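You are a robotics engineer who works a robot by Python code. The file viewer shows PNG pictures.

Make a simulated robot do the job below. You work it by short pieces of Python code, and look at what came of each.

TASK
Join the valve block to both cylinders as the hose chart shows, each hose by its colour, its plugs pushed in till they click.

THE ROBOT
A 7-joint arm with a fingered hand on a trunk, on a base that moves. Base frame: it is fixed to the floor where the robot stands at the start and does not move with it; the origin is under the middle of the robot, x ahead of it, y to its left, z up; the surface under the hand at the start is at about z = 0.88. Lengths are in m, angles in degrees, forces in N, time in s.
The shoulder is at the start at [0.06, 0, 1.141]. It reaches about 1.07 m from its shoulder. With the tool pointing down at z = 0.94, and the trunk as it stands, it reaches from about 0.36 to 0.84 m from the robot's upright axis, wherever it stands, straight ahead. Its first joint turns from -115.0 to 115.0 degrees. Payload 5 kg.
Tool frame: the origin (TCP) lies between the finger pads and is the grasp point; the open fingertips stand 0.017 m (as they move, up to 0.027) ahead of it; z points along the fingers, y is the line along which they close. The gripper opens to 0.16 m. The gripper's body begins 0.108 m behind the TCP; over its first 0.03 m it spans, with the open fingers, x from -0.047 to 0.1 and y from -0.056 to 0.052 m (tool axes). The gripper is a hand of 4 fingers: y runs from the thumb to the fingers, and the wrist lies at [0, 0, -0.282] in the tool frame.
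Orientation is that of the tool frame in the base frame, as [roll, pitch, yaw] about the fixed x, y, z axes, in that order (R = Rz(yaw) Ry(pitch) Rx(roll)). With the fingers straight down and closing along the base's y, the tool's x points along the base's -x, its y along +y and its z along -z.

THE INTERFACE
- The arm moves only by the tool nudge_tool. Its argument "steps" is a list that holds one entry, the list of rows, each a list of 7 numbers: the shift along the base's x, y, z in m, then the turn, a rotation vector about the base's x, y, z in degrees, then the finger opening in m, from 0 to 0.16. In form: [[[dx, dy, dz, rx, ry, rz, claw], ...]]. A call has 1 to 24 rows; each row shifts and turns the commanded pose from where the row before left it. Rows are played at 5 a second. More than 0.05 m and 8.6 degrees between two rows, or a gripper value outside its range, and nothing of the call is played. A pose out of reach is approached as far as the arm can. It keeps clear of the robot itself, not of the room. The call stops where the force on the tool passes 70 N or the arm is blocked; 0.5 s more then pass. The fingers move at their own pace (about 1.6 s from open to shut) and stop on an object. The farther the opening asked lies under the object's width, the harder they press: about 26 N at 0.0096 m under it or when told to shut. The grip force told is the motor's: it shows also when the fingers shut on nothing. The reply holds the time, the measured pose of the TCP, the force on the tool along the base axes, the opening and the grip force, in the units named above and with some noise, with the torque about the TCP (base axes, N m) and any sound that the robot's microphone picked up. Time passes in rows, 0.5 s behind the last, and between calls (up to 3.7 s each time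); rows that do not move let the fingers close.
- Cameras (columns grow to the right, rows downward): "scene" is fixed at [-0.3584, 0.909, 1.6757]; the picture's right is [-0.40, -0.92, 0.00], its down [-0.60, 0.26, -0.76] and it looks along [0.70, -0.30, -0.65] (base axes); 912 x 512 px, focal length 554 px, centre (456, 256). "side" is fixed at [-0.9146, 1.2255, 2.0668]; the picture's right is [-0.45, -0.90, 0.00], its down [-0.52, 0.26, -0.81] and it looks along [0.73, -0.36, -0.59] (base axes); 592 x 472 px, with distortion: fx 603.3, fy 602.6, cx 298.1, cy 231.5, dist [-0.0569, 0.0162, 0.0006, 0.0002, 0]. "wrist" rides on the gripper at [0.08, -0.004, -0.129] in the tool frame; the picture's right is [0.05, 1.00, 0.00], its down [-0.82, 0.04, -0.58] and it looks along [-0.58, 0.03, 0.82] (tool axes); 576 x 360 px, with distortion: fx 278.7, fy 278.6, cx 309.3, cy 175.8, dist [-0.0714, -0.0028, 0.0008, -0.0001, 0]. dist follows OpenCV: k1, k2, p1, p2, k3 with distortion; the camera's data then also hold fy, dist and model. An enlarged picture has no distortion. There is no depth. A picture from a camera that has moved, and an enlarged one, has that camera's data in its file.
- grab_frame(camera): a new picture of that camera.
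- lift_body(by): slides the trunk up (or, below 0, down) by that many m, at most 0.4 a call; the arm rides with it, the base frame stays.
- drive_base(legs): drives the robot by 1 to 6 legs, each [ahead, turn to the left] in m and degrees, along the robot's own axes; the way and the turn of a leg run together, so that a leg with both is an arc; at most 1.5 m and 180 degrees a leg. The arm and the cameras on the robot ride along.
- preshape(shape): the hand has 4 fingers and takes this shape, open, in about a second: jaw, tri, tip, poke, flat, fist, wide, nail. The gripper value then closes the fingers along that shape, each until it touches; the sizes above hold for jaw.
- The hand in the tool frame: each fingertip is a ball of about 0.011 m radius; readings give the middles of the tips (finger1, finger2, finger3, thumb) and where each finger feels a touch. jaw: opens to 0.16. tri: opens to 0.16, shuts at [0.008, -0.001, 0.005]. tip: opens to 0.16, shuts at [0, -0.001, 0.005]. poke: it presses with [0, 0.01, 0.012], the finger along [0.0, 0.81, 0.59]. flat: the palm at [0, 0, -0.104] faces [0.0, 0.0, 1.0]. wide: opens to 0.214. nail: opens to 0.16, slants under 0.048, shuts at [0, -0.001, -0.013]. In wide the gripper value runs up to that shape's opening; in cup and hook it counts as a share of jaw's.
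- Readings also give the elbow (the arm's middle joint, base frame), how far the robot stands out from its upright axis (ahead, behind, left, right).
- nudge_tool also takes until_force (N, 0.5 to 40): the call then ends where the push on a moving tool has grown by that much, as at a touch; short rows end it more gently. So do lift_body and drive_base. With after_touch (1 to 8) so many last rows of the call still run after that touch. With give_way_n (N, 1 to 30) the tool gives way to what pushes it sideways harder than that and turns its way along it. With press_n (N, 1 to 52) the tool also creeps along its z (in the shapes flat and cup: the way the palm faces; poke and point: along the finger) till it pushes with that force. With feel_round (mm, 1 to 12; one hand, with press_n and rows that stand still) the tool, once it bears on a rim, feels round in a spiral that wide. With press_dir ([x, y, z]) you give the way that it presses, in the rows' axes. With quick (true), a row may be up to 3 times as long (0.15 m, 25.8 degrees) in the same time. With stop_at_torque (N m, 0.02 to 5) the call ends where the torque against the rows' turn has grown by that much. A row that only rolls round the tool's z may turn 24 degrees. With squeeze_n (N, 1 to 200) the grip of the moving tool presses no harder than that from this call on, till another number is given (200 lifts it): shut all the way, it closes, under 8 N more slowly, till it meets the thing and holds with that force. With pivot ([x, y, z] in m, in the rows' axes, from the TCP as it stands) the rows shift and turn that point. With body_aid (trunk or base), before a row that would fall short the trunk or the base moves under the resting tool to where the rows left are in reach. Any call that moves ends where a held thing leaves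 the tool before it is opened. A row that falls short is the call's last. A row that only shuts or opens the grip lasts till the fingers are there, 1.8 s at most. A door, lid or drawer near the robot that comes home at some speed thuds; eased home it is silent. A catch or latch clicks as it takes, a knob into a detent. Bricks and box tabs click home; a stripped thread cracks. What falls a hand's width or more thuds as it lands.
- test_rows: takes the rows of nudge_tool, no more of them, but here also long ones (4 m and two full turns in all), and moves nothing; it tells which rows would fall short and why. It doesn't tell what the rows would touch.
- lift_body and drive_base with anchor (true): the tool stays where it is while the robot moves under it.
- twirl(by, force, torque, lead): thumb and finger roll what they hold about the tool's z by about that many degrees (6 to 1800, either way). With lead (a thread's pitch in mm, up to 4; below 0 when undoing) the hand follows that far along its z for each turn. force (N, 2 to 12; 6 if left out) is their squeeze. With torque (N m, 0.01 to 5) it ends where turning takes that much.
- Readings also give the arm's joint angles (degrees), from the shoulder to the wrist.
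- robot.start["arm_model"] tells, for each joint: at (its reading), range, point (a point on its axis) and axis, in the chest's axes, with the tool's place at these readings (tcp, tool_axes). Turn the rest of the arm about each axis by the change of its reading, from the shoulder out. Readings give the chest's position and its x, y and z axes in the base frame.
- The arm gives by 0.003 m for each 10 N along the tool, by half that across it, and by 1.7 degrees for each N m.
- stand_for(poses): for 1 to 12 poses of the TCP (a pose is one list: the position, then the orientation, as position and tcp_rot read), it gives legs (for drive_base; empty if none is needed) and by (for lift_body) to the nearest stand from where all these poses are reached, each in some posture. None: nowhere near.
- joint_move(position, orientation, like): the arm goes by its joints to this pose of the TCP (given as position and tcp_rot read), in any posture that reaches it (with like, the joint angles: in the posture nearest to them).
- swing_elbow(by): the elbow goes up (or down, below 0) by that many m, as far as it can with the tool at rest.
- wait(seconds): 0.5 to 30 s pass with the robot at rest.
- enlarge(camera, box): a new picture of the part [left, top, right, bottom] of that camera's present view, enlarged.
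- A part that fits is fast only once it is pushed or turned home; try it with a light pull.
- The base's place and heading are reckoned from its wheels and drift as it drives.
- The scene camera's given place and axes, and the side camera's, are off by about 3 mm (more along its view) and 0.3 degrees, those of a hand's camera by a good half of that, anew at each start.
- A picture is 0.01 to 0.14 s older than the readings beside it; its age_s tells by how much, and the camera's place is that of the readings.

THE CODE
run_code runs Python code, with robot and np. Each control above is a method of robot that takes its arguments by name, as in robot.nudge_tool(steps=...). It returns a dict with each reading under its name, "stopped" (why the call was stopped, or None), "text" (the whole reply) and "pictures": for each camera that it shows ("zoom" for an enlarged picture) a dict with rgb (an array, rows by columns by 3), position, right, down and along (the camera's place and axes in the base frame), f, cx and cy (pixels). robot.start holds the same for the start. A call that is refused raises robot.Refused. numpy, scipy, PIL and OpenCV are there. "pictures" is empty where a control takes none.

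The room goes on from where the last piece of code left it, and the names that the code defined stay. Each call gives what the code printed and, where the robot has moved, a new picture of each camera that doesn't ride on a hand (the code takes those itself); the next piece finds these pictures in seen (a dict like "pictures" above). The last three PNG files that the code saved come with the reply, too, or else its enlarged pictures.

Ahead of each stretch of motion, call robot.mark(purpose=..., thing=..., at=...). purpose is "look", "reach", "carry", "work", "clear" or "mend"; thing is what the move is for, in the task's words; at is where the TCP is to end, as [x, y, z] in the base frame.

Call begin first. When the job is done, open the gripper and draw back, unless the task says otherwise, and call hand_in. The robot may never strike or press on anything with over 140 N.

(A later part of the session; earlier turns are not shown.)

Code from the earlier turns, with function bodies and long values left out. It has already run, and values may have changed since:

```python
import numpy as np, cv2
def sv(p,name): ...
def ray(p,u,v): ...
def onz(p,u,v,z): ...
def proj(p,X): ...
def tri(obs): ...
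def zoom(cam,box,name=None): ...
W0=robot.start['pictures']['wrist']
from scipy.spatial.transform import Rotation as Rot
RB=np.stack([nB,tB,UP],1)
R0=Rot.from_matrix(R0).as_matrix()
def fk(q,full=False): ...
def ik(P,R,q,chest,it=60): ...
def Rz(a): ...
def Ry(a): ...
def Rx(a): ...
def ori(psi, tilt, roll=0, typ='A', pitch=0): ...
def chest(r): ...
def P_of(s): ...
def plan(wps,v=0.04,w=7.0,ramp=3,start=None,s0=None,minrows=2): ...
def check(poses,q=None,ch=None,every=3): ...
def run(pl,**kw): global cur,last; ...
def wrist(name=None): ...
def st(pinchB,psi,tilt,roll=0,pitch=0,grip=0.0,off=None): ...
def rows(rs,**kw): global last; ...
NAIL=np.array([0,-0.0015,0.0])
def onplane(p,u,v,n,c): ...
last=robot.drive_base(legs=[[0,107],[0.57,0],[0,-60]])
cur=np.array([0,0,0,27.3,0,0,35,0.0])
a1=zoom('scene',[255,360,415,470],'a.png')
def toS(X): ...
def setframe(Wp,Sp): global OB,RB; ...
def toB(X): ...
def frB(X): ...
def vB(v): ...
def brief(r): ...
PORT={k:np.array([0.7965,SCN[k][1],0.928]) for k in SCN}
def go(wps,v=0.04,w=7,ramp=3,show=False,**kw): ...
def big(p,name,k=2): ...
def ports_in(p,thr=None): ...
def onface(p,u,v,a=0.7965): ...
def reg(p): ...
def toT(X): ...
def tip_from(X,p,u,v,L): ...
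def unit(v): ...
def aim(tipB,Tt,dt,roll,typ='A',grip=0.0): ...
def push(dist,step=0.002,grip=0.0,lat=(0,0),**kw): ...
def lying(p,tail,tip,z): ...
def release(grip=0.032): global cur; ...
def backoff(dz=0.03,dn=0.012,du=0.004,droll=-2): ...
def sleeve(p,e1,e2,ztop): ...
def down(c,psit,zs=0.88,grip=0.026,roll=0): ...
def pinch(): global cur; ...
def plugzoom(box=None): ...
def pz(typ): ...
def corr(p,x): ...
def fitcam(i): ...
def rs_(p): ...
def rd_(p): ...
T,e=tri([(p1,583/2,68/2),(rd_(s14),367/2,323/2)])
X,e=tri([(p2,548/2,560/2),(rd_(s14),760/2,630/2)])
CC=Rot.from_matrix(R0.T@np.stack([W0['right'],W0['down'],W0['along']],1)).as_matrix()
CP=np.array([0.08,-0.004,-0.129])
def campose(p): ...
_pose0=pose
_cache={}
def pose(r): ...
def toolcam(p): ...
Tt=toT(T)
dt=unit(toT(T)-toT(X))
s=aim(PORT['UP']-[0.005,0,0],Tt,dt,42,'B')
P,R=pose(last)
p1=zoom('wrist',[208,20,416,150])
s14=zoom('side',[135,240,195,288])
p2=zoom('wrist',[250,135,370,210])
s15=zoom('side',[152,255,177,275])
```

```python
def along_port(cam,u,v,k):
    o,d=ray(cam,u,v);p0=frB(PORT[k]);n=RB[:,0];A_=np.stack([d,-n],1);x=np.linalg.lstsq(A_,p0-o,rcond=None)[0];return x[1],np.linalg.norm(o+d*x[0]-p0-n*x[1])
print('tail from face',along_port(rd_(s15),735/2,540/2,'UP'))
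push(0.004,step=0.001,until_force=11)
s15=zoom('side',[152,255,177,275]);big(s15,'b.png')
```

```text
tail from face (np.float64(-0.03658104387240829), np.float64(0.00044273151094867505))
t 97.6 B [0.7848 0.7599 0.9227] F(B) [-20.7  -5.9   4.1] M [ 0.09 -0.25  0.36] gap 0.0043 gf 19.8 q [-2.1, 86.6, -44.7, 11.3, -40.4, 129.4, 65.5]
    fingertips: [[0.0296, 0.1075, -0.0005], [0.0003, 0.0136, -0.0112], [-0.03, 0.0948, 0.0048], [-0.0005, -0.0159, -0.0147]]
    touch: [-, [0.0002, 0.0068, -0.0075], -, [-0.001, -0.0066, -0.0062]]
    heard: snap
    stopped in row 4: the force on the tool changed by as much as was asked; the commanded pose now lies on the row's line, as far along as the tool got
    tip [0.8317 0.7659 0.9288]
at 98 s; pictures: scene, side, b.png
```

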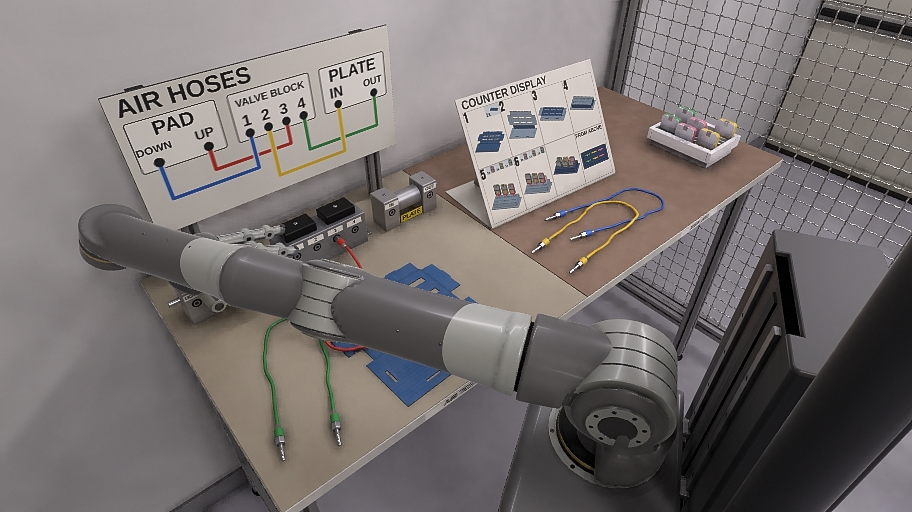

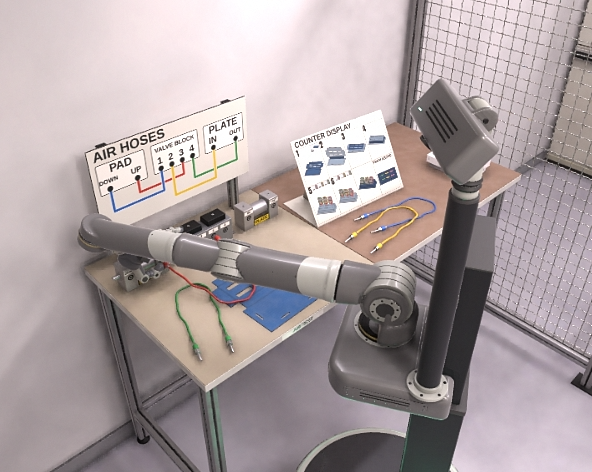

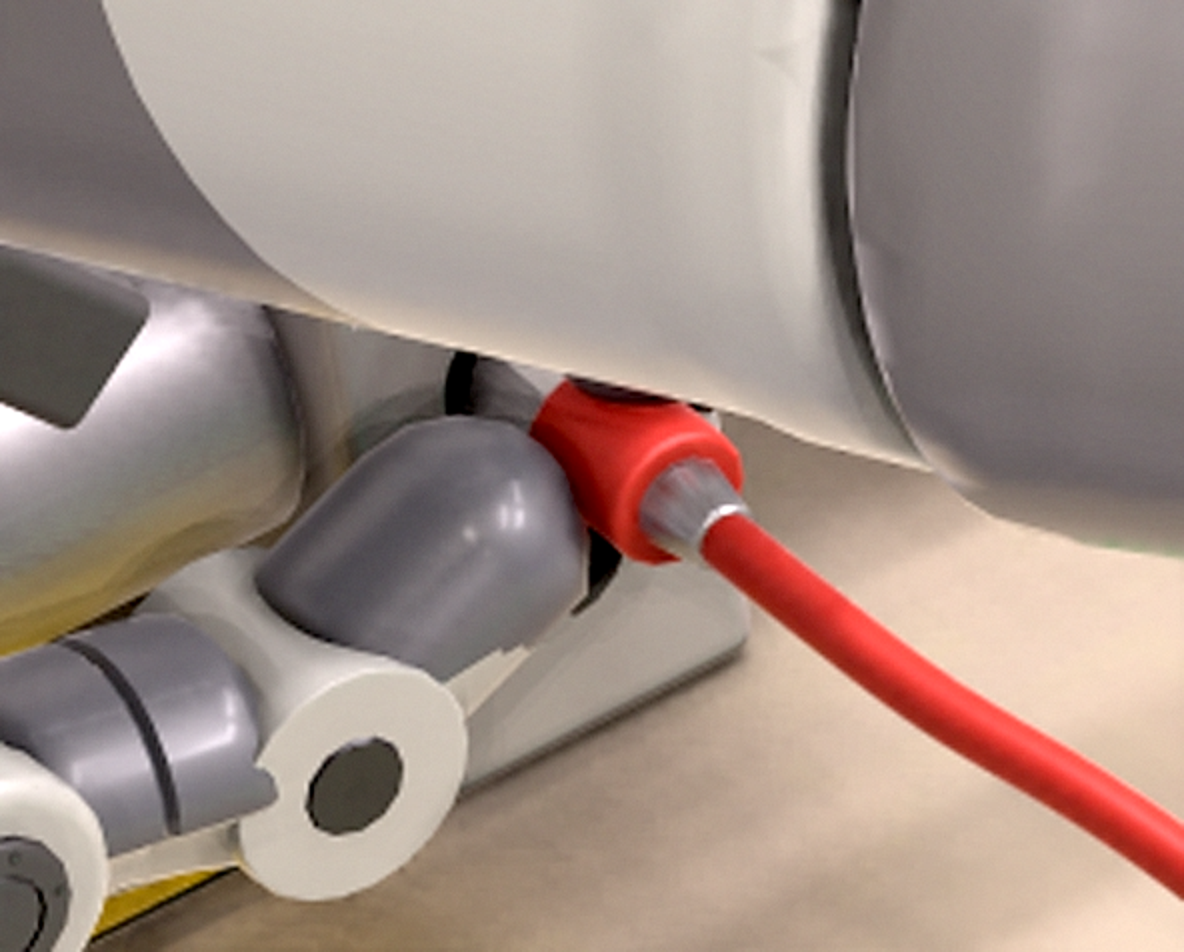

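```python
push(-0.0075,step=0.0015,until_force=29)
s15=zoom('side',[152,255,177,275]);big(s15,'a.png')
sy=zoom('scene',[510,175,690,285],'b.png')
```

```text
t 99.0 B [0.7833 0.7577 0.9227] F(B) [11.2  3.3  0.5] M [-0.02  0.02 -0.02] gap 0.0045 gf 19.7 q [-7.0, 80.8, -42.6, 25.9, -36.7, 118.6, 71.8]
    fingertips: [[0.0296, 0.1075, -0.0005], [0.0003, 0.0136, -0.0112], [-0.03, 0.0948, 0.0048], [0.0004, -0.0174, -0.0145]]
    touch: [-, [-0.0022, 0.0044, -0.0057], -, [0.0006, -0.0084, -0.0063]]
    tip [0.8302 0.7637 0.9287]
at 99 s; pictures: scene, side, a.png, b.png
```

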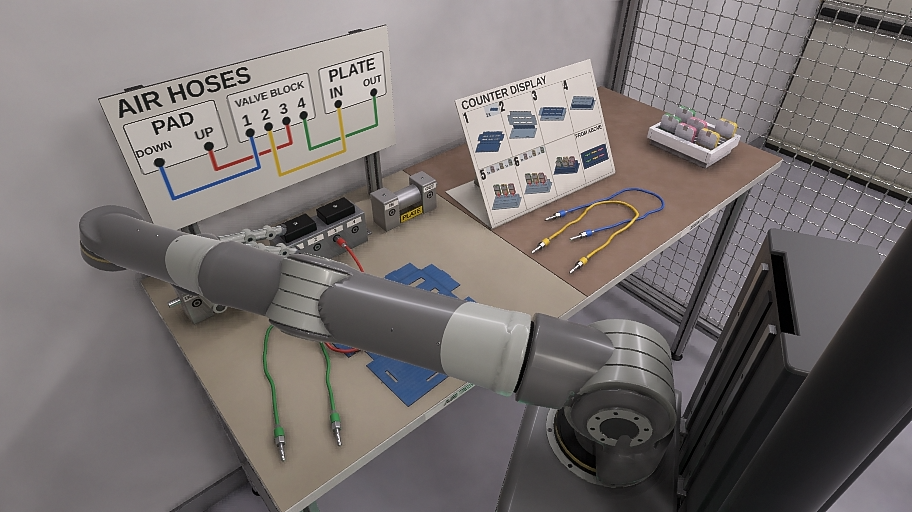

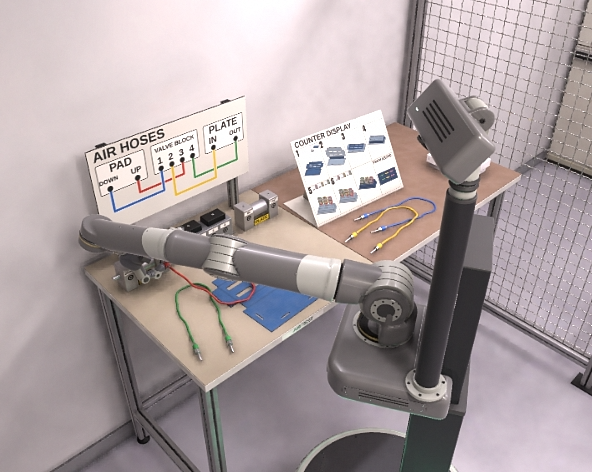

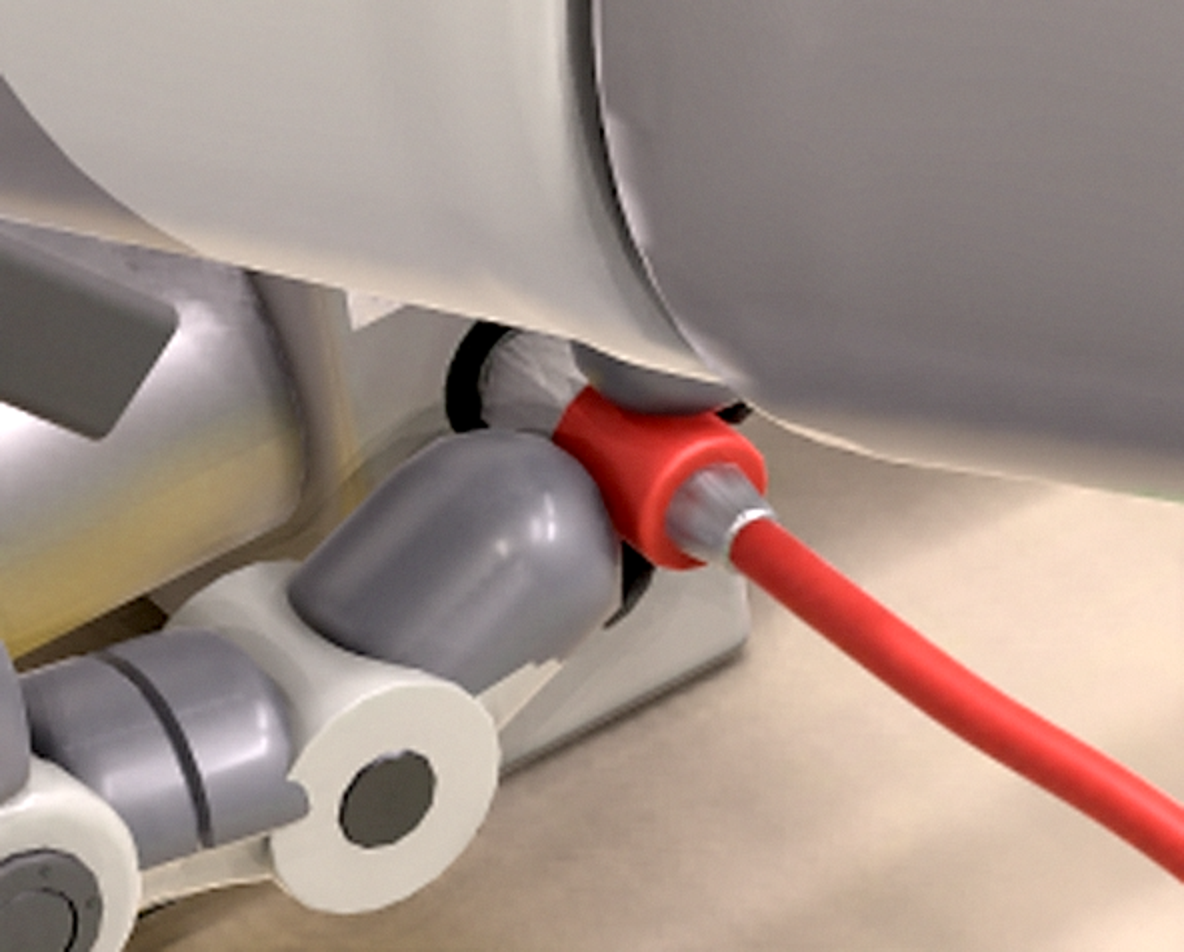

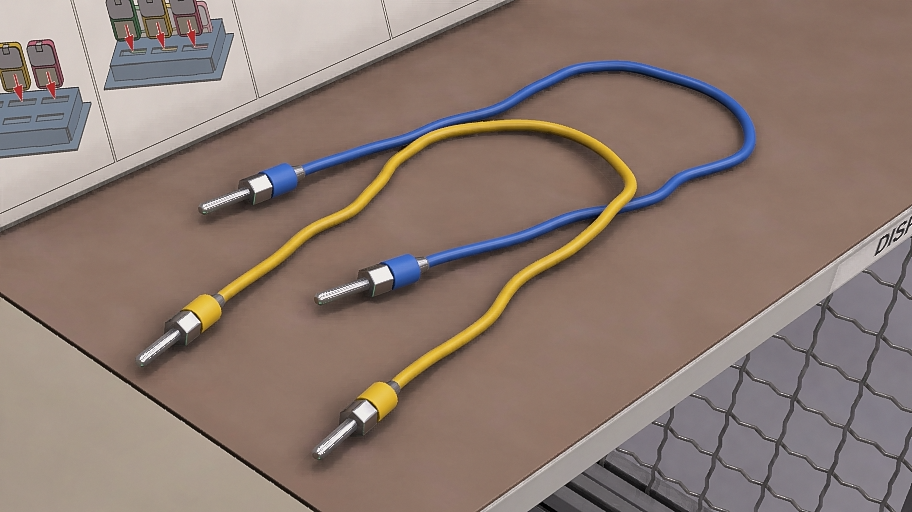

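```python
sg=zoom('scene',[255,385,385,470],'c.png')
cg,pg=lying(rs_(a1 if False else zoom('scene',[255,360,415,470])),(448,229),(470,383),0.8875)
robot.mark(purpose='clear',thing='red hose plug in PAD UP',at=frB(backoff()[:3]).tolist())
release()
robot.mark(purpose='reach',thing='green hose plug',at=frB([cg[0],cg[1],0.879]).tolist())
go([backoff(dn=0.016),[0.69,0.79,0.985,-183,0,28,0,0.03],[0.53,0.80,0.985,-190,0,7,0,0.026],st([cg[0],cg[1],0.915],pg-360,0,grip=0.026,off=NAIL)],v=0.04,w=7.5,show=True)
w=wrist('a.png');zg=zoom('wrist',[230,85,390,185],'b.png')
```

```text
sleeve [0.4416 0.7924 0.8875] psi 156.1 len 0.0628
t 101.6 B [0.7801 0.7567 0.924 ] F(B) [ 0.6 -0.5 -0.1] M [0.   0.   0.06] gap 0.0318 gf 0.2 q [-6.8, 80.9, -42.7, 25.4, -36.9, 119.0, 71.5]
    mean force: [1.11, 1.43, -0.03]
    fingertips: [[0.0303, 0.1208, -0.0111], [-0.0002, 0.026, -0.0123], [-0.0302, 0.1257, -0.015], [-0.0004, -0.0291, -0.0141]]
    mean F(B) [ 1.49  1.03 -0.03]
0 [0.776 0.765 0.934] [ -8.  79. -42.  28. -36. 118.  72.]  elb [0.42 0.8  1.18] wr [0.78 0.95 1.14]
3 [0.692 0.79  0.985] [-20.  55. -39.  66. -24.  94.  85.]  elb [0.33 0.82 1.34] wr [0.7  0.92 1.23]
6 [0.573 0.799 0.985] [-29.  33. -38.  99.  -9.  72.  96.]  elb [0.24 0.77 1.45] wr [0.58 0.86 1.26]
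9 [0.466 0.795 0.946] [-36.  20. -39. 123.   4.  50. 111.]  elb [0.19 0.72 1.49] wr [0.47 0.8  1.23]
11 [0.441 0.791 0.915] [-36.  20. -38. 129.  10.  42. 115.]  elb [0.19 0.72 1.49] wr [0.44 0.79 1.2 ]
t 104.5 B [0.4382 0.7903 0.9131] F(B) [-0.1 -0.8 -0.2] M [-0.03  0.04 -0.03] gap 0.0267 gf 0.0 q [-36.6, 20.5, -38.7, 129.4, 11.4, 42.6, 114.1]
    fingertips: [[0.0303, 0.1248, -0.0149], [0.0003, 0.0242, -0.0116], [-0.0299, 0.1236, -0.0135], [-0.0004, -0.0256, -0.0143]]
at 105 s; pictures: scene, side, c.png, a.png, b.png
```

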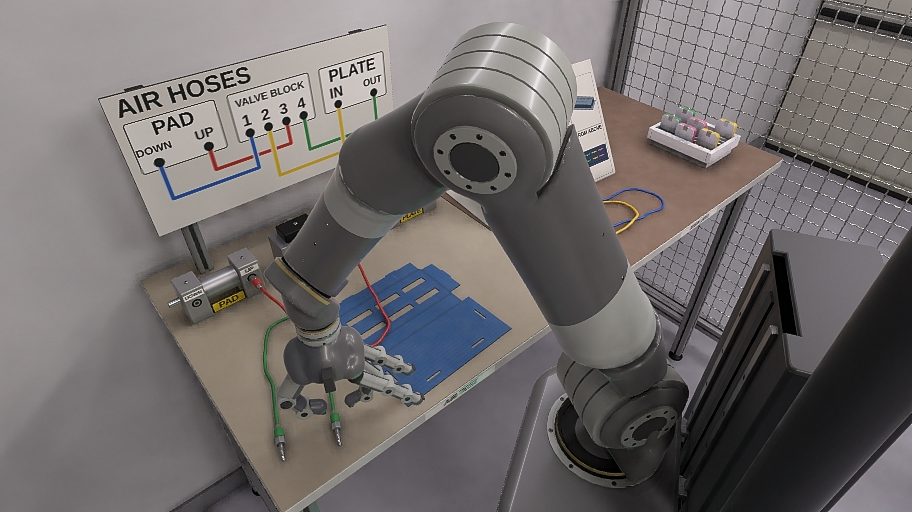

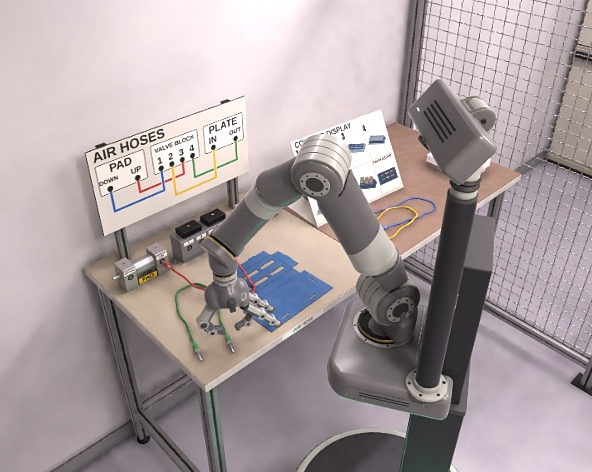

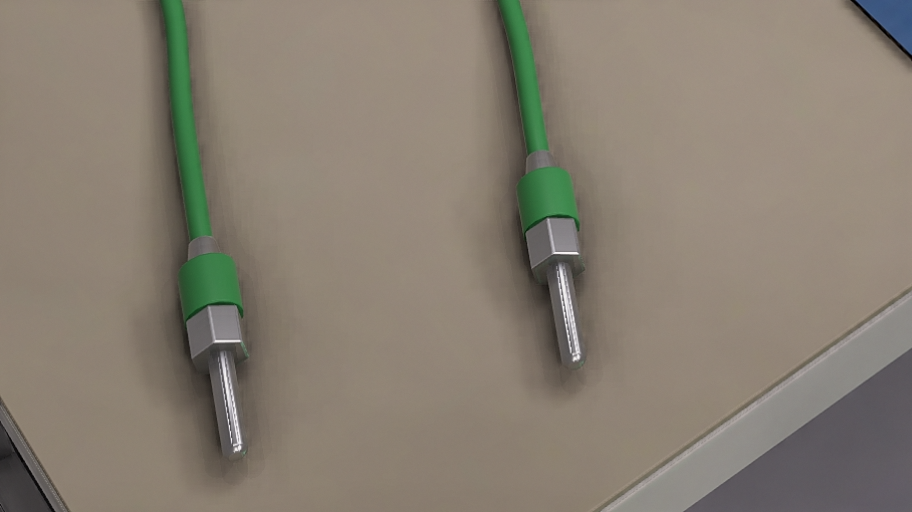

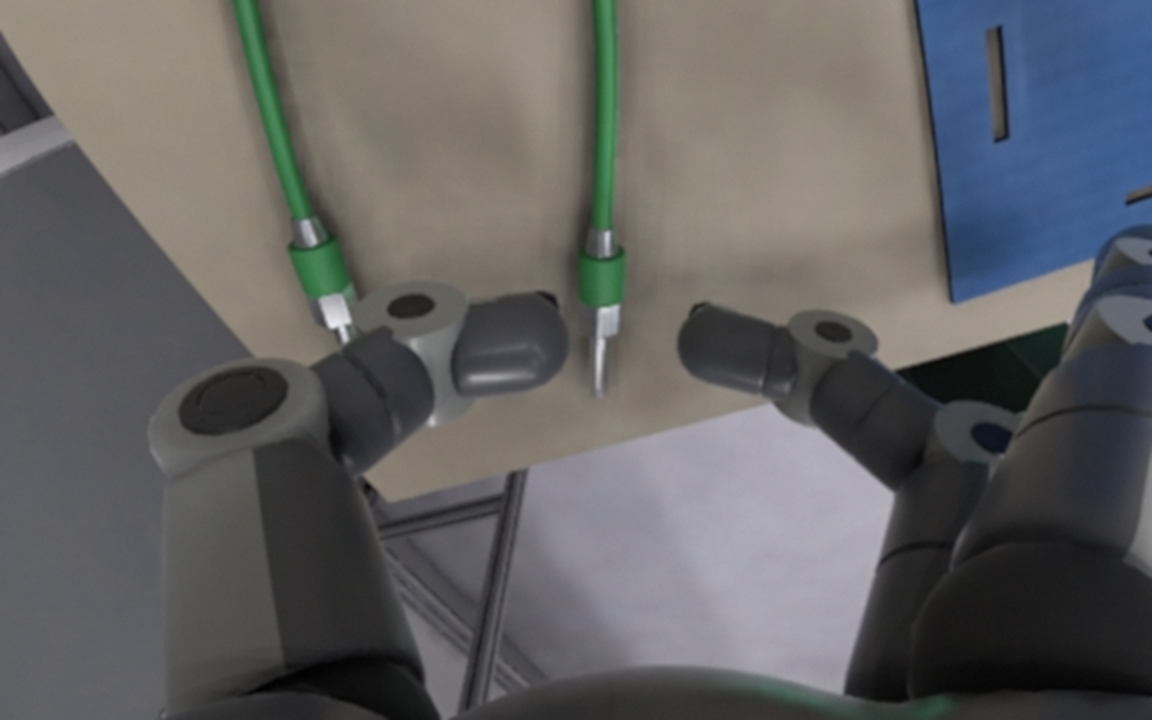

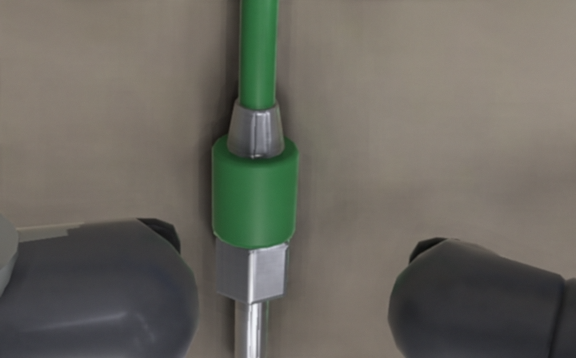

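```python
c=sleeve(zg,(256,159),(253,248),0.895)
c_,psi=lying(w,(603/2,234/2),(598/2,388/2),0.8875)
def grasp_down(c,psi,typ,s_off=-0.002,zs=0.88,grip=0.026,psit=None):
    d=np.array([np.cos(np.radians(psi)),np.sin(np.radians(psi)),0]);tgt=np.array([c[0],c[1],zs+0.0015])+s_off*d
    if psit is None: psit=psi-(180 if typ=='B' else 0)
    psit=psit+360*round((cur[3]-psit)/360)
    s=st(tgt,psit,0,grip=grip,off=NAIL);go([s],v=0.015,ramp=2)
    err=frB(s[:3])-pose(last)[0];err[2]=0;print('   residual',vB(err))
    if np.linalg.norm(err)<0.0012: err*=0
    rows([list(err)+[0,0,0,grip]]+[[0,0,0,0,0,0,grip]]*4,press_n=3)
grasp_down(c,psi,'A',s_off=-0.0025)
zz=zoom('wrist',[230,120,390,220],'a.png');zoom('side',[150,250,290,340],'b.png');
```

```text
sleeve len 0.01700632836120162 [0.4408 0.7948 0.895 ]
sleeve [0.4391 0.7955 0.8875] psi 156.6 len 0.0591
t 105.6 B [0.4435 0.7933 0.8819] F(B) [ 0.  -0.6 -1.1] M [-0.04 -0.03 -0.01] gap 0.0267 gf 0.1 q [-33.5, 25.2, -35.3, 129.1, 17.2, 38.2, 111.6]
    fingertips: [[0.0303, 0.1248, -0.0149], [0.0003, 0.0242, -0.0116], [-0.0299, 0.1236, -0.0135], [-0.0004, -0.0256, -0.0143]]
   residual [-0.001  -0.0009  0.    ]
t 107.0 B [0.444  0.7919 0.8781] F(B) [ 0.4 -0.4  2.3] M [-0.03  0.05  0.  ] gap 0.0269 gf 0.1 q [-33.7, 25.7, -35.2, 129.4, 17.8, 37.1, 111.9]
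    mean force: [-0.18, 0.03, 0.32]
    fingertips: [[0.0303, 0.1248, -0.0149], [0.0003, 0.0242, -0.0116], [-0.0299, 0.1236, -0.0135], [-0.0004, -0.0256, -0.0143]]
    touch: [-, [-0.0046, 0.0181, -0.0007], -, [0.0001, -0.0255, -0.0022]]
    mean F(B) [-0.16  0.08  0.32]
at 107 s; pictures: scene, side, a.png, b.png
```

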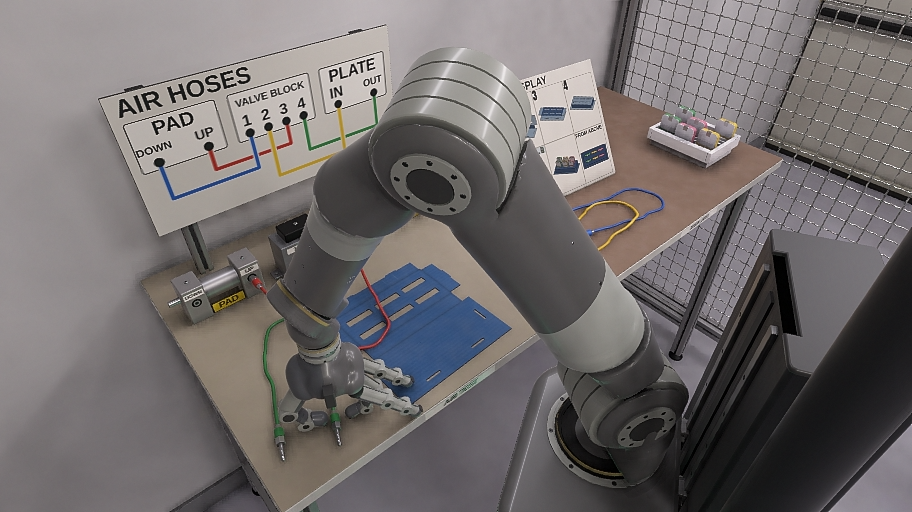

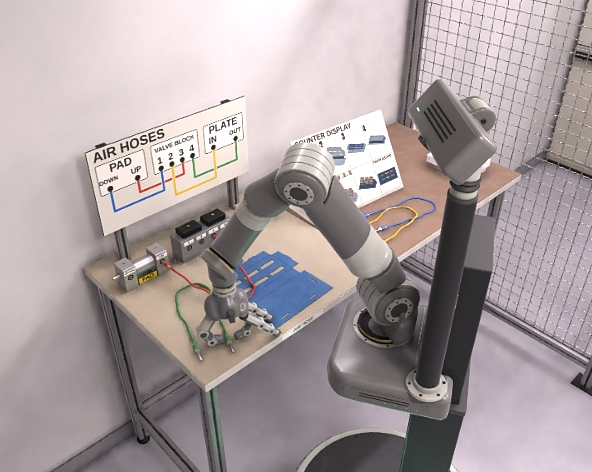

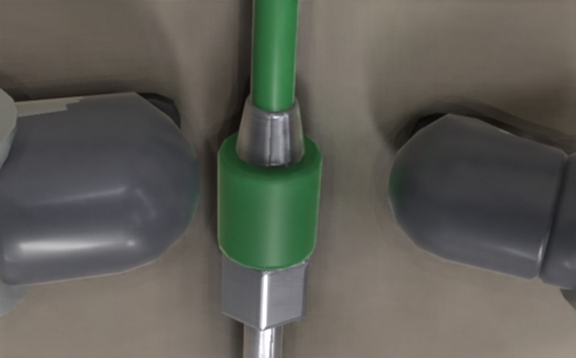

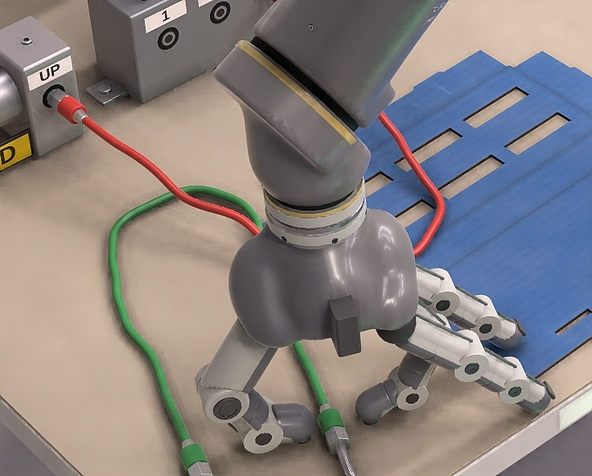

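```python
pinch()
robot.mark(purpose='carry',thing='green hose',at=frB([0.44,0.86,1.2]).tolist())
rows([[0,0,0.008,0,0,0,0]]*2,squeeze_n=18)
assert 0.004<last['finger_gap']<0.012
go([[0.41,0.85,1.0,-200,0,0,0,0],[0.42,0.88,1.17,-170,0,0,0,0]],v=0.035,w=7,show=True)
zz=zoom('wrist',[230,120,390,220],'a.png')
```

```text
t 108.7 B [0.4417 0.7902 0.8774] F(B) [-1.  -3.1  6.8] M [-0.65  0.27  0.  ] gap 0.0101 gf 5.2 q [-34.6, 26.1, -35.9, 129.0, 16.5, 38.2, 112.7]
    mean force: [-0.54, -1.42, 4.31]
    fingertips: [[0.0296, 0.1187, -0.0102], [-0.0002, 0.0143, -0.0129], [-0.0299, 0.117, -0.0081], [0.0006, -0.0194, -0.0137]]
    touch: [[0.0294, 0.1185, -0.0022], [0.0003, 0.0046, -0.0116], [-0.0296, 0.1166, 0.0015], [0.0008, -0.0083, -0.0107]]
    mean F(B) [-0.94 -1.19  4.31]
t 109.6 B [0.4432 0.7911 0.8921] F(B) [ 0.3 -0.4  0.6] M [-0.01  0.03  0.03] gap 0.0083 gf 18.2 q [-35.3, 23.7, -37.1, 129.2, 14.8, 39.6, 113.0]
    fingertips: [[0.0294, 0.1026, 0.0007], [-0.0002, 0.0132, -0.012], [-0.0302, 0.1062, -0.0006], [0.0003, -0.0178, -0.0139]]
    touch: [-, [-0.0007, 0.0061, -0.0116], -, [0.0001, -0.0089, -0.0114]]
0 [0.439 0.797 0.901] [-37.  23. -38. 129.  13.  41. 114.]  elb [0.19 0.74 1.48] wr [0.44 0.8  1.18]
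3 [0.412 0.842 0.977] [-50.  13. -43. 126.  -1.  53. 126.]  elb [0.15 0.69 1.51] wr [0.41 0.84 1.26]
6 [0.411 0.869 1.077] [-54.   5. -43. 116. -15.  70. 120.]  elb [0.13 0.64 1.52] wr [0.41 0.87 1.36]
9 [0.419 0.88  1.16 ] [-54.   2. -42. 106. -23.  86.  99.]  elb [0.13 0.62 1.52] wr [0.42 0.88 1.44]
10 [0.42 0.88 1.17] [-54.   2. -42. 105. -24.  88.  96.]  elb [0.13 0.62 1.52] wr [0.42 0.88 1.45]
t 112.3 B [0.4208 0.8823 1.1727] F(B) [-0.4 -0.6 -0.5] M [-0.01  0.01  0.01] gap 0.0079 gf 17.9 q [-51.7, 2.2, -39.6, 104.5, -24.0, 87.6, 95.8]
    fingertips: [[0.0294, 0.0953, 0.0049], [-0.0002, 0.0132, -0.012], [-0.0304, 0.0982, 0.0039], [0.0003, -0.0178, -0.0139]]
    touch: [-, [0.0007, 0.0049, -0.0112], -, [-0.0002, -0.0093, -0.0107]]
at 112 s; pictures: scene, side, a.png
```

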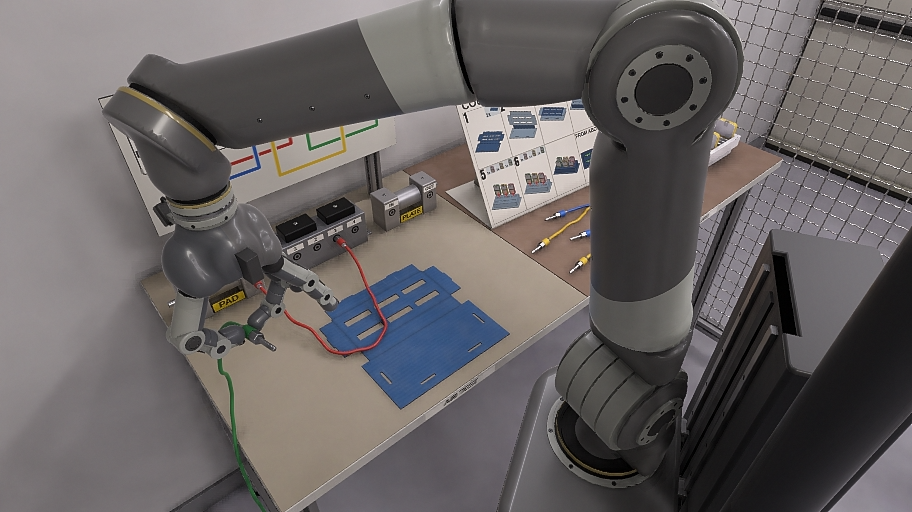

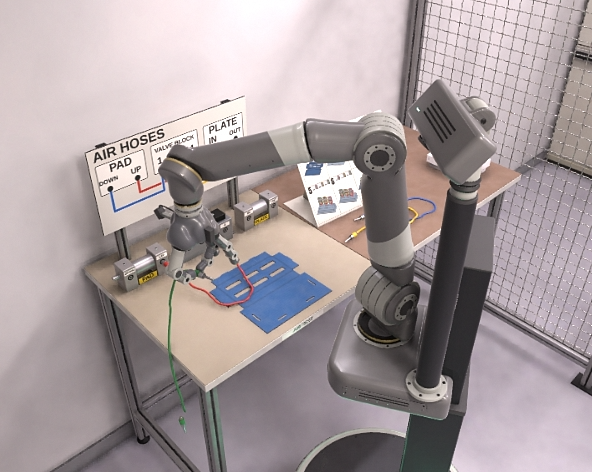

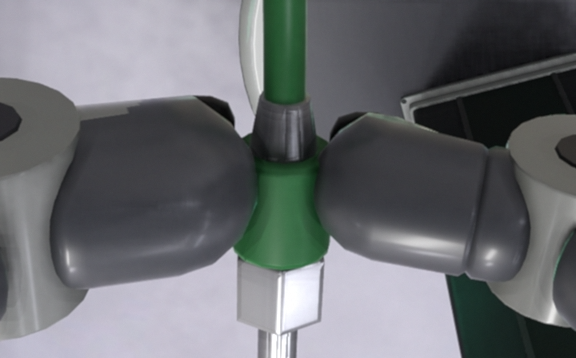

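```python
robot.mark(purpose='carry',thing='green hose',at=frB([0.55,0.57,1.53]).tolist())
go([[0.42,0.95,1.28,-120,0,0,0,0],[0.43,0.96,1.42,-60,0,0,14,0],[0.45,0.92,1.525,-14,0,15,28,0],[0.52,0.72,1.535,0,0,6,32,0],[0.55,0.57,1.52,0,0,0,32,0]],v=0.032,w=7.5,ramp=4,show=True)
zz=zoom('wrist',[230,120,390,220],'a.png')
```

```text
0 [0.421 0.886 1.177] [-52.   2. -40. 104. -24.  88.  93.]  elb [0.13 0.62 1.52] wr [0.42 0.88 1.46]
3 [0.42  0.916 1.212] [-52.   5. -38.  96. -25.  96.  75.]  elb [0.13 0.64 1.52] wr [0.42 0.91 1.49]
6 [0.42  0.945 1.26 ] [-50.   9. -36.  85. -28. 106.  49.]  elb [0.14 0.67 1.52] wr [0.42 0.94 1.54]
9 [0.421 0.954 1.31 ] [-47.  12. -34.  74. -34. 120.  20.]  elb [0.15 0.69 1.51] wr [0.42 0.96 1.59]
12 [0.424 0.958 1.361] [-42.  19. -31.  57. -51. 142. -17.]  elb [0.17 0.72 1.49] wr [0.42 0.99 1.64]
15 [0.429 0.96  1.411] [ -31.   75. -147.   16. -122.  164. -172.] ERR 0.7095 elb [0.3  0.89 1.27] wr [0.5  1.18 1.43]
16 [0.431 0.96  1.428] [ -31.   86. -147.   12. -123.  164. -172.] ERR 0.7584 elb [0.3  0.91 1.2 ] wr [0.51 1.24 1.26]
17 [0.433 0.958 1.444] [ -35.   87. -147.   12. -121.  164. -172.] ERR 0.7665 elb [0.28 0.92 1.19] wr [0.47 1.26 1.25]
18 [0.434 0.955 1.46 ] [ -39.   85. -147.   12. -119.  164. -172.] ERR 0.7649 elb [0.26 0.93 1.2 ] wr [0.42 1.28 1.27]
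19 [0.436 0.951 1.475] [ -43.   83. -147.   13. -118.  164. -172.] ERR 0.7624 elb [0.23 0.94 1.22] wr [0.37 1.3  1.31]
20 [0.438 0.946 1.489] [ -46.   80. -147.   13. -116.  164. -172.] ERR 0.7621 elb [0.21 0.94 1.24] wr [0.32 1.3  1.35]
21 [0.441 0.94  1.502] [ -50.   76. -147.   13. -114.  164. -172.] ERR 0.7625 elb [0.18 0.94 1.26] wr [0.27 1.3  1.4 ]
22 [0.444 0.933 1.515] [ -55.   73. -147.   13. -112.  164. -172.] ERR 0.7647 elb [0.15 0.94 1.29] wr [0.22 1.29 1.45]
23 [0.45  0.919 1.525] [ -58.   68. -147.   14. -109.  164. -172.] ERR 0.7569 elb [0.13 0.93 1.32] wr [0.17 1.27 1.51]
24 [0.463 0.89  1.529] [ -60.   63. -147.   14. -106.  164. -172.] ERR 0.7377 elb [0.12 0.91 1.35] wr [0.15 1.24 1.57]
25 [0.474 0.86  1.531] [ -60.   58. -147.   15. -103.  164. -172.] ERR 0.7154 elb [0.12 0.89 1.37] wr [0.16 1.19 1.62]
26 [0.485 0.831 1.533] [ -59.   53. -147.   16. -100.  164. -172.] ERR 0.6918 elb [0.13 0.87 1.4 ] wr [0.17 1.15 1.68]
27 [0.495 0.801 1.534] [ -57.   49. -147.   17.  -96.  164. -172.] ERR 0.6660 elb [0.13 0.85 1.42] wr [0.18 1.1  1.72]
28 [0.505 0.77  1.534] [ -55.   45. -147.   19.  -92.  164. -172.] ERR 0.6359 elb [0.14 0.83 1.44] wr [0.21 1.04 1.76]
29 [0.515 0.74  1.535] [ -60.   38. -147.   34.  -81.  164. -172.] ERR 0.5202 elb [0.12 0.79 1.47] wr [0.22 0.88 1.84]
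30 [0.523 0.709 1.535] [ -70.   28. -131.   66.   -2.  125. -145.]  elb [0.1  0.74 1.49] wr [0.37 0.68 1.77]
33 [0.543 0.617 1.527] [ -66.   23. -130.   67.   -5.  119. -149.]  elb [0.12 0.71 1.5 ] wr [0.39 0.61 1.77]
36 [0.55 0.57 1.52] [ -64.   21. -130.   68.   -5.  116. -151.]  elb [0.12 0.7  1.51] wr [0.4  0.57 1.76]
would fall short: row 8, 9 (row 8: joint 6 at its end (1 is at the shoulder); short by 0.007 m and 4.0 degrees; another posture of the arm reaches the last pose; with body_aid the robot looks for a place from which the rows are in reach)
fingertips at the last pose, as now bent (base frame): [[0.3, 0.783, 1.499], [0.34, 0.71, 1.529], [0.347, 0.801, 1.532], [0.348, 0.68, 1.53]]
0 [0.421 0.886 1.177] [-52.   2. -40. 104. -24.  88.  93.]  elb [0.13 0.62 1.52] wr [0.42 0.88 1.46]
3 [0.42  0.916 1.212] [-52.   5. -38.  96. -25.  96.  75.]  elb [0.13 0.64 1.52] wr [0.42 0.91 1.49]
6 [0.42  0.945 1.26 ] [-50.   9. -36.  85. -28. 106.  49.]  elb [0.14 0.67 1.52] wr [0.42 0.94 1.54]
9 [0.421 0.954 1.31 ] [-47.  12. -34.  74. -34. 120.  20.]  elb [0.15 0.69 1.51] wr [0.42 0.96 1.59]
12 [0.424 0.958 1.361] [-42.  19. -31.  57. -51. 142. -17.]  elb [0.17 0.72 1.49] wr [0.42 0.99 1.64]
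15 [0.429 0.96  1.411] [ -31.   75. -147.   16. -122.  164. -172.] ERR 0.7095 elb [0.3  0.89 1.27] wr [0.5  1.18 1.43]
16 [0.431 0.96  1.428] [ -31.   86. -147.   12. -123.  164. -172.] ERR 0.7584 elb [0.3  0.91 1.2 ] wr [0.51 1.24 1.26]
17 [0.433 0.958 1.444] [ -35.   87. -147.   12. -121.  164. -172.] ERR 0.7665 elb [0.28 0.92 1.19] wr [0.47 1.26 1.25]
18 [0.434 0.955 1.46 ] [ -39.   85. -147.   12. -119.  164. -172.] ERR 0.7649 elb [0.26 0.93 1.2 ] wr [0.42 1.28 1.27]
19 [0.436 0.951 1.475] [ -43.   83. -147.   13. -118.  164. -172.] ERR 0.7624 elb [0.23 0.94 1.22] wr [0.37 1.3  1.31]
20 [0.438 0.946 1.489] [ -46.   80. -147.   13. -116.  164. -172.] ERR 0.7621 elb [0.21 0.94 1.24] wr [0.32 1.3  1.35]
21 [0.441 0.94  1.502] [ -50.   76. -147.   13. -114.  164. -172.] ERR 0.7625 elb [0.18 0.94 1.26] wr [0.27 1.3  1.4 ]
22 [0.444 0.933 1.515] [ -55.   73. -147.   13. -112.  164. -172.] ERR 0.7647 elb [0.15 0.94 1.29] wr [0.22 1.29 1.45]
23 [0.45  0.919 1.525] [ -58.   68. -147.   14. -109.  164. -172.] ERR 0.7569 elb [0.13 0.93 1.32] wr [0.17 1.27 1.51]
24 [0.463 0.89  1.529] [ -60.   63. -147.   14. -106.  164. -172.] ERR 0.7377 elb [0.12 0.91 1.35] wr [0.15 1.24 1.57]
25 [0.474 0.86  1.531] [ -60.   58. -147.   15. -103.  164. -172.] ERR 0.7154 elb [0.12 0.89 1.37] wr [0.16 1.19 1.62]
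26 [0.485 0.831 1.533] [ -59.   53. -147.   16. -100.  164. -172.] ERR 0.6918 elb [0.13 0.87 1.4 ] wr [0.17 1.15 1.68]
27 [0.495 0.801 1.534] [ -57.   49. -147.   17.  -96.  164. -172.] ERR 0.6660 elb [0.13 0.85 1.42] wr [0.18 1.1  1.72]
28 [0.505 0.77  1.534] [ -55.   45. -147.   19.  -92.  164. -172.] ERR 0.6359 elb [0.14 0.83 1.44] wr [0.21 1.04 1.76]
29 [0.515 0.74  1.535] [ -60.   38. -147.   34.  -81.  164. -172.] ERR 0.5202 elb [0.12 0.79 1.47] wr [0.22 0.88 1.84]
30 [0.523 0.709 1.535] [ -70.   28. -131.   66.   -2.  125. -145.]  elb [0.1  0.74 1.49] wr [0.37 0.68 1.77]
33 [0.543 0.617 1.527] [ -66.   23. -130.   67.   -5.  119. -149.]  elb [0.12 0.71 1.5 ] wr [0.39 0.61 1.77]
36 [0.55 0.57 1.52] [ -64.   21. -130.   68.   -5.  116. -151.]  elb [0.12 0.7  1.51] wr [0.4  0.57 1.76]
Traceback (most recent call last):
  File "code58", line 3, in <module>
    go([[0.42,0.95,1.28,-120,0,0,0,0],[0.43,0.96,1.42,-60,0,0,14,0],[0.45,0.92,1.525,-14,0,15,28,0],[0.52,0.72,1.535,0,0,6,32,0],[0.55,0.57,1.52,0,0,0,32,0]],v=0.032,w=7.5,ramp=4,show=True)
    ~~^^^^^^^^^^^^^^^^^^^^^^^^^^^^^^^^^^^^^^^^^^^^^^^^^^^^^^^^^^^^^^^^^^^^^^^^^^^^^^^^^^^^^^^^^^^^^^^^^^^^^^^^^^^^^^^^^^^^^^^^^^^^^^^^^^^^^^^^^^^^^^^^^^^^^^^^^^^^^^^^^^^^^^^^^^^^^^^^^^^^^^^
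  File "code31", line 34, in go
    print(t['text']);check(pl[2]);raise RuntimeError('not in reach')
                                  ^^^^^^^^^^^^^^^^^^^^^^^^^^^^^^^^^^
RuntimeError: not in reach
at 114 s; pictures: scene, side
```

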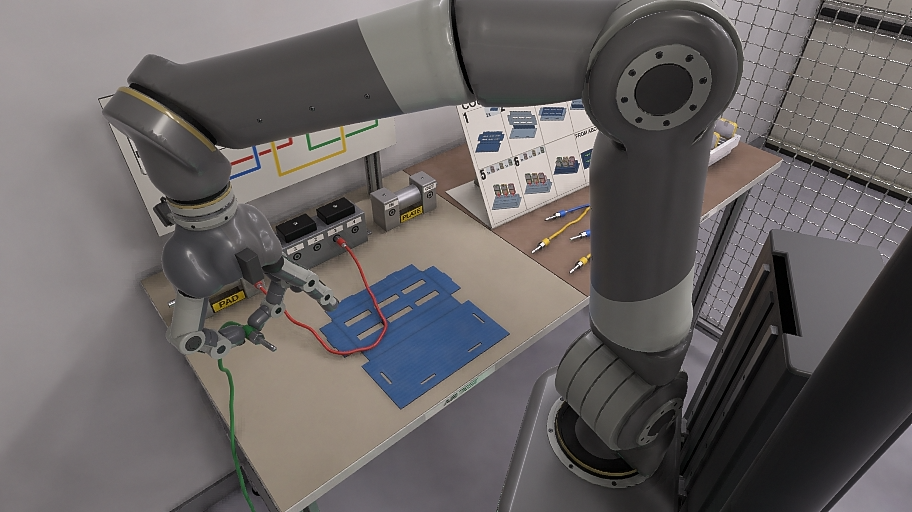

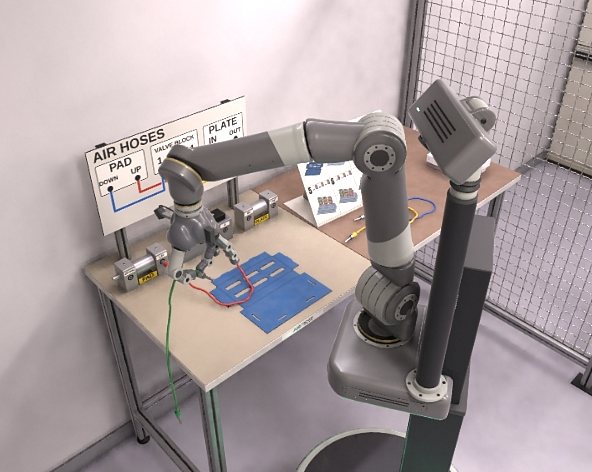

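```python
def go(wps,v=0.04,w=7,ramp=3,show=False,**kw):
    pl=plan(wps,v=v,w=w,ramp=ramp)
    if show: check(pl[2],every=4)
    rs=pl[0]
    if len(rs)>24:
        k=int(np.ceil(len(rs)/24));P,R=pose(last);rs=[]
        idx=list(range(k-1,len(pl[0]),k));idx+=[] if idx[-1]==len(pl[0])-1 else [len(pl[0])-1]
        for i in idx:
            p2,R2=pl[2][i];rs.append([float(x) for x in np.r_[p2-P,np.degrees(Rot.from_matrix(R2@R.T).as_rotvec()),pl[0][i][6]]]);P,R=p2,R2
    t=robot.test_rows(steps=[rs])
    if 'every row is in reach' not in t['text']:
        print(t['text']);raise RuntimeError('not in reach')
    print('rows',len(pl[0]))
    return run(pl,**kw)
W=[[0.42,0.94,1.27,-115,0,6,-5,0],[0.43,0.95,1.41,-58,0,24,3,0],[0.45,0.92,1.525,-16,0,27,24,0],[0.52,0.72,1.535,0,0,10,33,0],[0.55,0.57,1.52,0,0,0,32,0]]
pl=plan(W,v=0.036,w=8,ramp=4);print(len(pl[0]));check(pl[2]);
```

```text
34
0 [0.421 0.885 1.176] [-52.   2. -39. 104. -24.  88.  94.]  elb [0.13 0.62 1.52] wr [0.42 0.88 1.46]
3 [0.42  0.91  1.203] [-53.   2. -38. 100. -27.  90.  79.]  elb [0.13 0.63 1.52] wr [0.4  0.91 1.48]
6 [0.42  0.934 1.246] [-54.   3. -36.  93. -30.  95.  57.]  elb [0.13 0.63 1.52] wr [0.39 0.93 1.53]
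9 [0.421 0.943 1.296] [-55.   2. -34.  87. -36. 100.  34.]  elb [0.12 0.63 1.52] wr [0.37 0.93 1.57]
12 [0.424 0.948 1.35 ] [-57.  -1. -32.  83. -43. 101.  14.]  elb [0.12 0.61 1.53] wr [0.34 0.93 1.62]
15 [0.43  0.95  1.408] [-58.  -3. -31.  78. -45. 101.  -8.]  elb [0.12 0.59 1.53] wr [0.33 0.9  1.67]
18 [0.437 0.943 1.471] [-58.  -3. -33.  69. -46. 105. -36.]  elb [0.12 0.59 1.53] wr [0.32 0.87 1.72]
21 [0.449 0.922 1.524] [-59.  -7. -34.  66. -47. 103. -60.]  elb [0.12 0.57 1.53] wr [0.32 0.83 1.75]
24 [0.487 0.828 1.533] [-57. -13. -37.  69. -51. 105. -81.]  elb [0.12 0.52 1.52] wr [0.34 0.74 1.76]
27 [0.519 0.726 1.535] [-53. -16. -41.  68. -58. 110. -95.]  elb [0.11 0.5  1.52] wr [0.37 0.67 1.77]
30 [0.542 0.622 1.528] [ -48.  -18.  -46.   68.  -63.  112. -106.]  elb [0.11 0.48 1.52] wr [0.39 0.61 1.76]
33 [0.55 0.57 1.52] [ -45.  -18.  -49.   68.  -62.  112. -111.]  elb [0.1  0.48 1.52] wr [0.4  0.57 1.76]
at 114 s; pictures: none, as the robot has not moved
```

```python
robot.mark(purpose='carry',thing='green hose',at=frB([0.47,0.91,1.53]).tolist())
go([[0.42,0.94,1.27,-115,0,6,-5,0],[0.435,0.95,1.41,-58,0,24,3,0],[0.47,0.91,1.53,-16,0,27,24,0]],v=0.036,w=8.2,ramp=3)
zz=zoom('wrist',[230,120,390,220],'a.png')
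```

```text
rows 22
t 118.9 B [0.4681 0.9099 1.527 ] F(B) [ 0.6 -0.4 -1.5] M [-0.03 -0.01 -0.02] gap 0.0068 gf 17.8 q [-58.6, -5.8, -37.2, 64.8, -44.1, 102.3, -63.7]
    fingertips: [[0.0294, 0.0953, 0.0049], [-0.0002, 0.0132, -0.012], [-0.0305, 0.0954, 0.0048], [0.0002, -0.0169, -0.014]]
    touch: [-, [-0.0005, 0.0058, -0.0095], -, [0.0001, -0.0091, -0.011]]
at 119 s; pictures: scene, side, a.png
```

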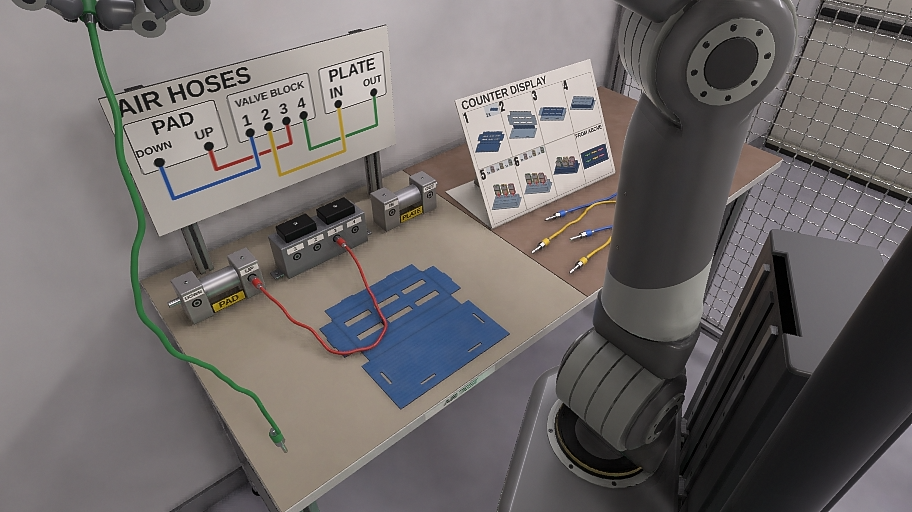

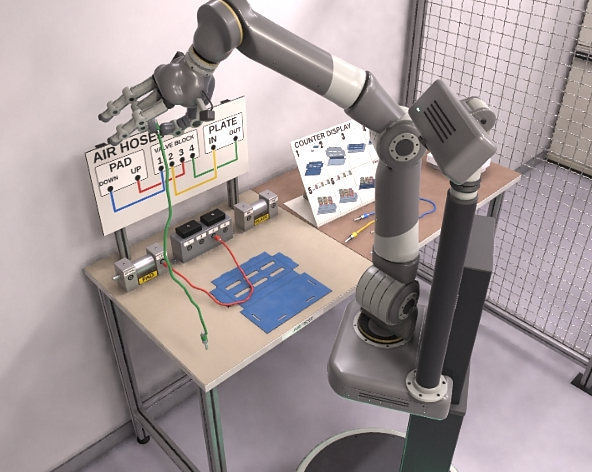

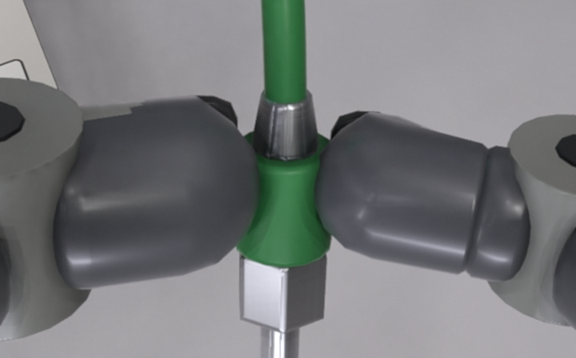

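```python
robot.mark(purpose='carry',thing='green hose plug to valve port 4',at=frB([0.72,0.53,0.922]).tolist())
go([[0.55,0.71,1.53,-6,0,13,29,0],[0.595,0.545,1.50,0,0,2,28,0],[0.615,0.53,1.38,0,0,0,22,0],[0.64,0.545,1.20,0,0,6,13,0]],v=0.036,w=7,ramp=4,show=True)
w=wrist('a.png')
```

```text
0 [0.472 0.902 1.527] [-58.  -6. -38.  65. -45. 103. -65.]  elb [0.12 0.57 1.53] wr [0.34 0.81 1.76]
4 [0.518 0.798 1.53 ] [-55.  -9. -44.  65. -47. 107. -84.]  elb [0.12 0.55 1.53] wr [0.38 0.73 1.76]
8 [0.562 0.666 1.528] [ -51.   -8.  -60.   61.  -46.  113. -108.]  elb [0.13 0.54 1.52] wr [0.42 0.63 1.77]
12 [0.598 0.542 1.492] [ -58.   -6.  -87.   63.  -39.  109. -126.]  elb [0.14 0.55 1.52] wr [0.47 0.53 1.74]
16 [0.619 0.53  1.355] [ -55.   -5.  -87.   82.  -31.   92. -120.]  elb [0.14 0.55 1.52] wr [0.52 0.53 1.62]
20 [0.637 0.54  1.226] [ -79.  -17. -103.   93.  -37.   81. -107.]  elb [0.17 0.48 1.51] wr [0.57 0.52 1.5 ]
22 [0.64  0.545 1.2  ] [ -83.  -18. -108.   95.  -35.   79. -107.]  elb [0.18 0.48 1.5 ] wr [0.58 0.52 1.47]
rows 23
t 124.4 B [0.6391 0.5446 1.1983] F(B) [-0.5  0.5 -0.1] M [ 0.01 -0.   -0.01] gap 0.0064 gf 18.0 q [-88.5, -14.9, -116.0, 94.4, -30.4, 78.3, -109.8]
    fingertips: [[0.0294, 0.0953, 0.0049], [-0.0002, 0.0132, -0.012], [-0.0305, 0.0954, 0.0048], [0.0002, -0.0169, -0.014]]
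    touch: [-, [-0.0015, 0.007, -0.0096], -, [-0.0003, -0.0089, -0.0092]]
at 125 s; pictures: scene, side, a.png
```

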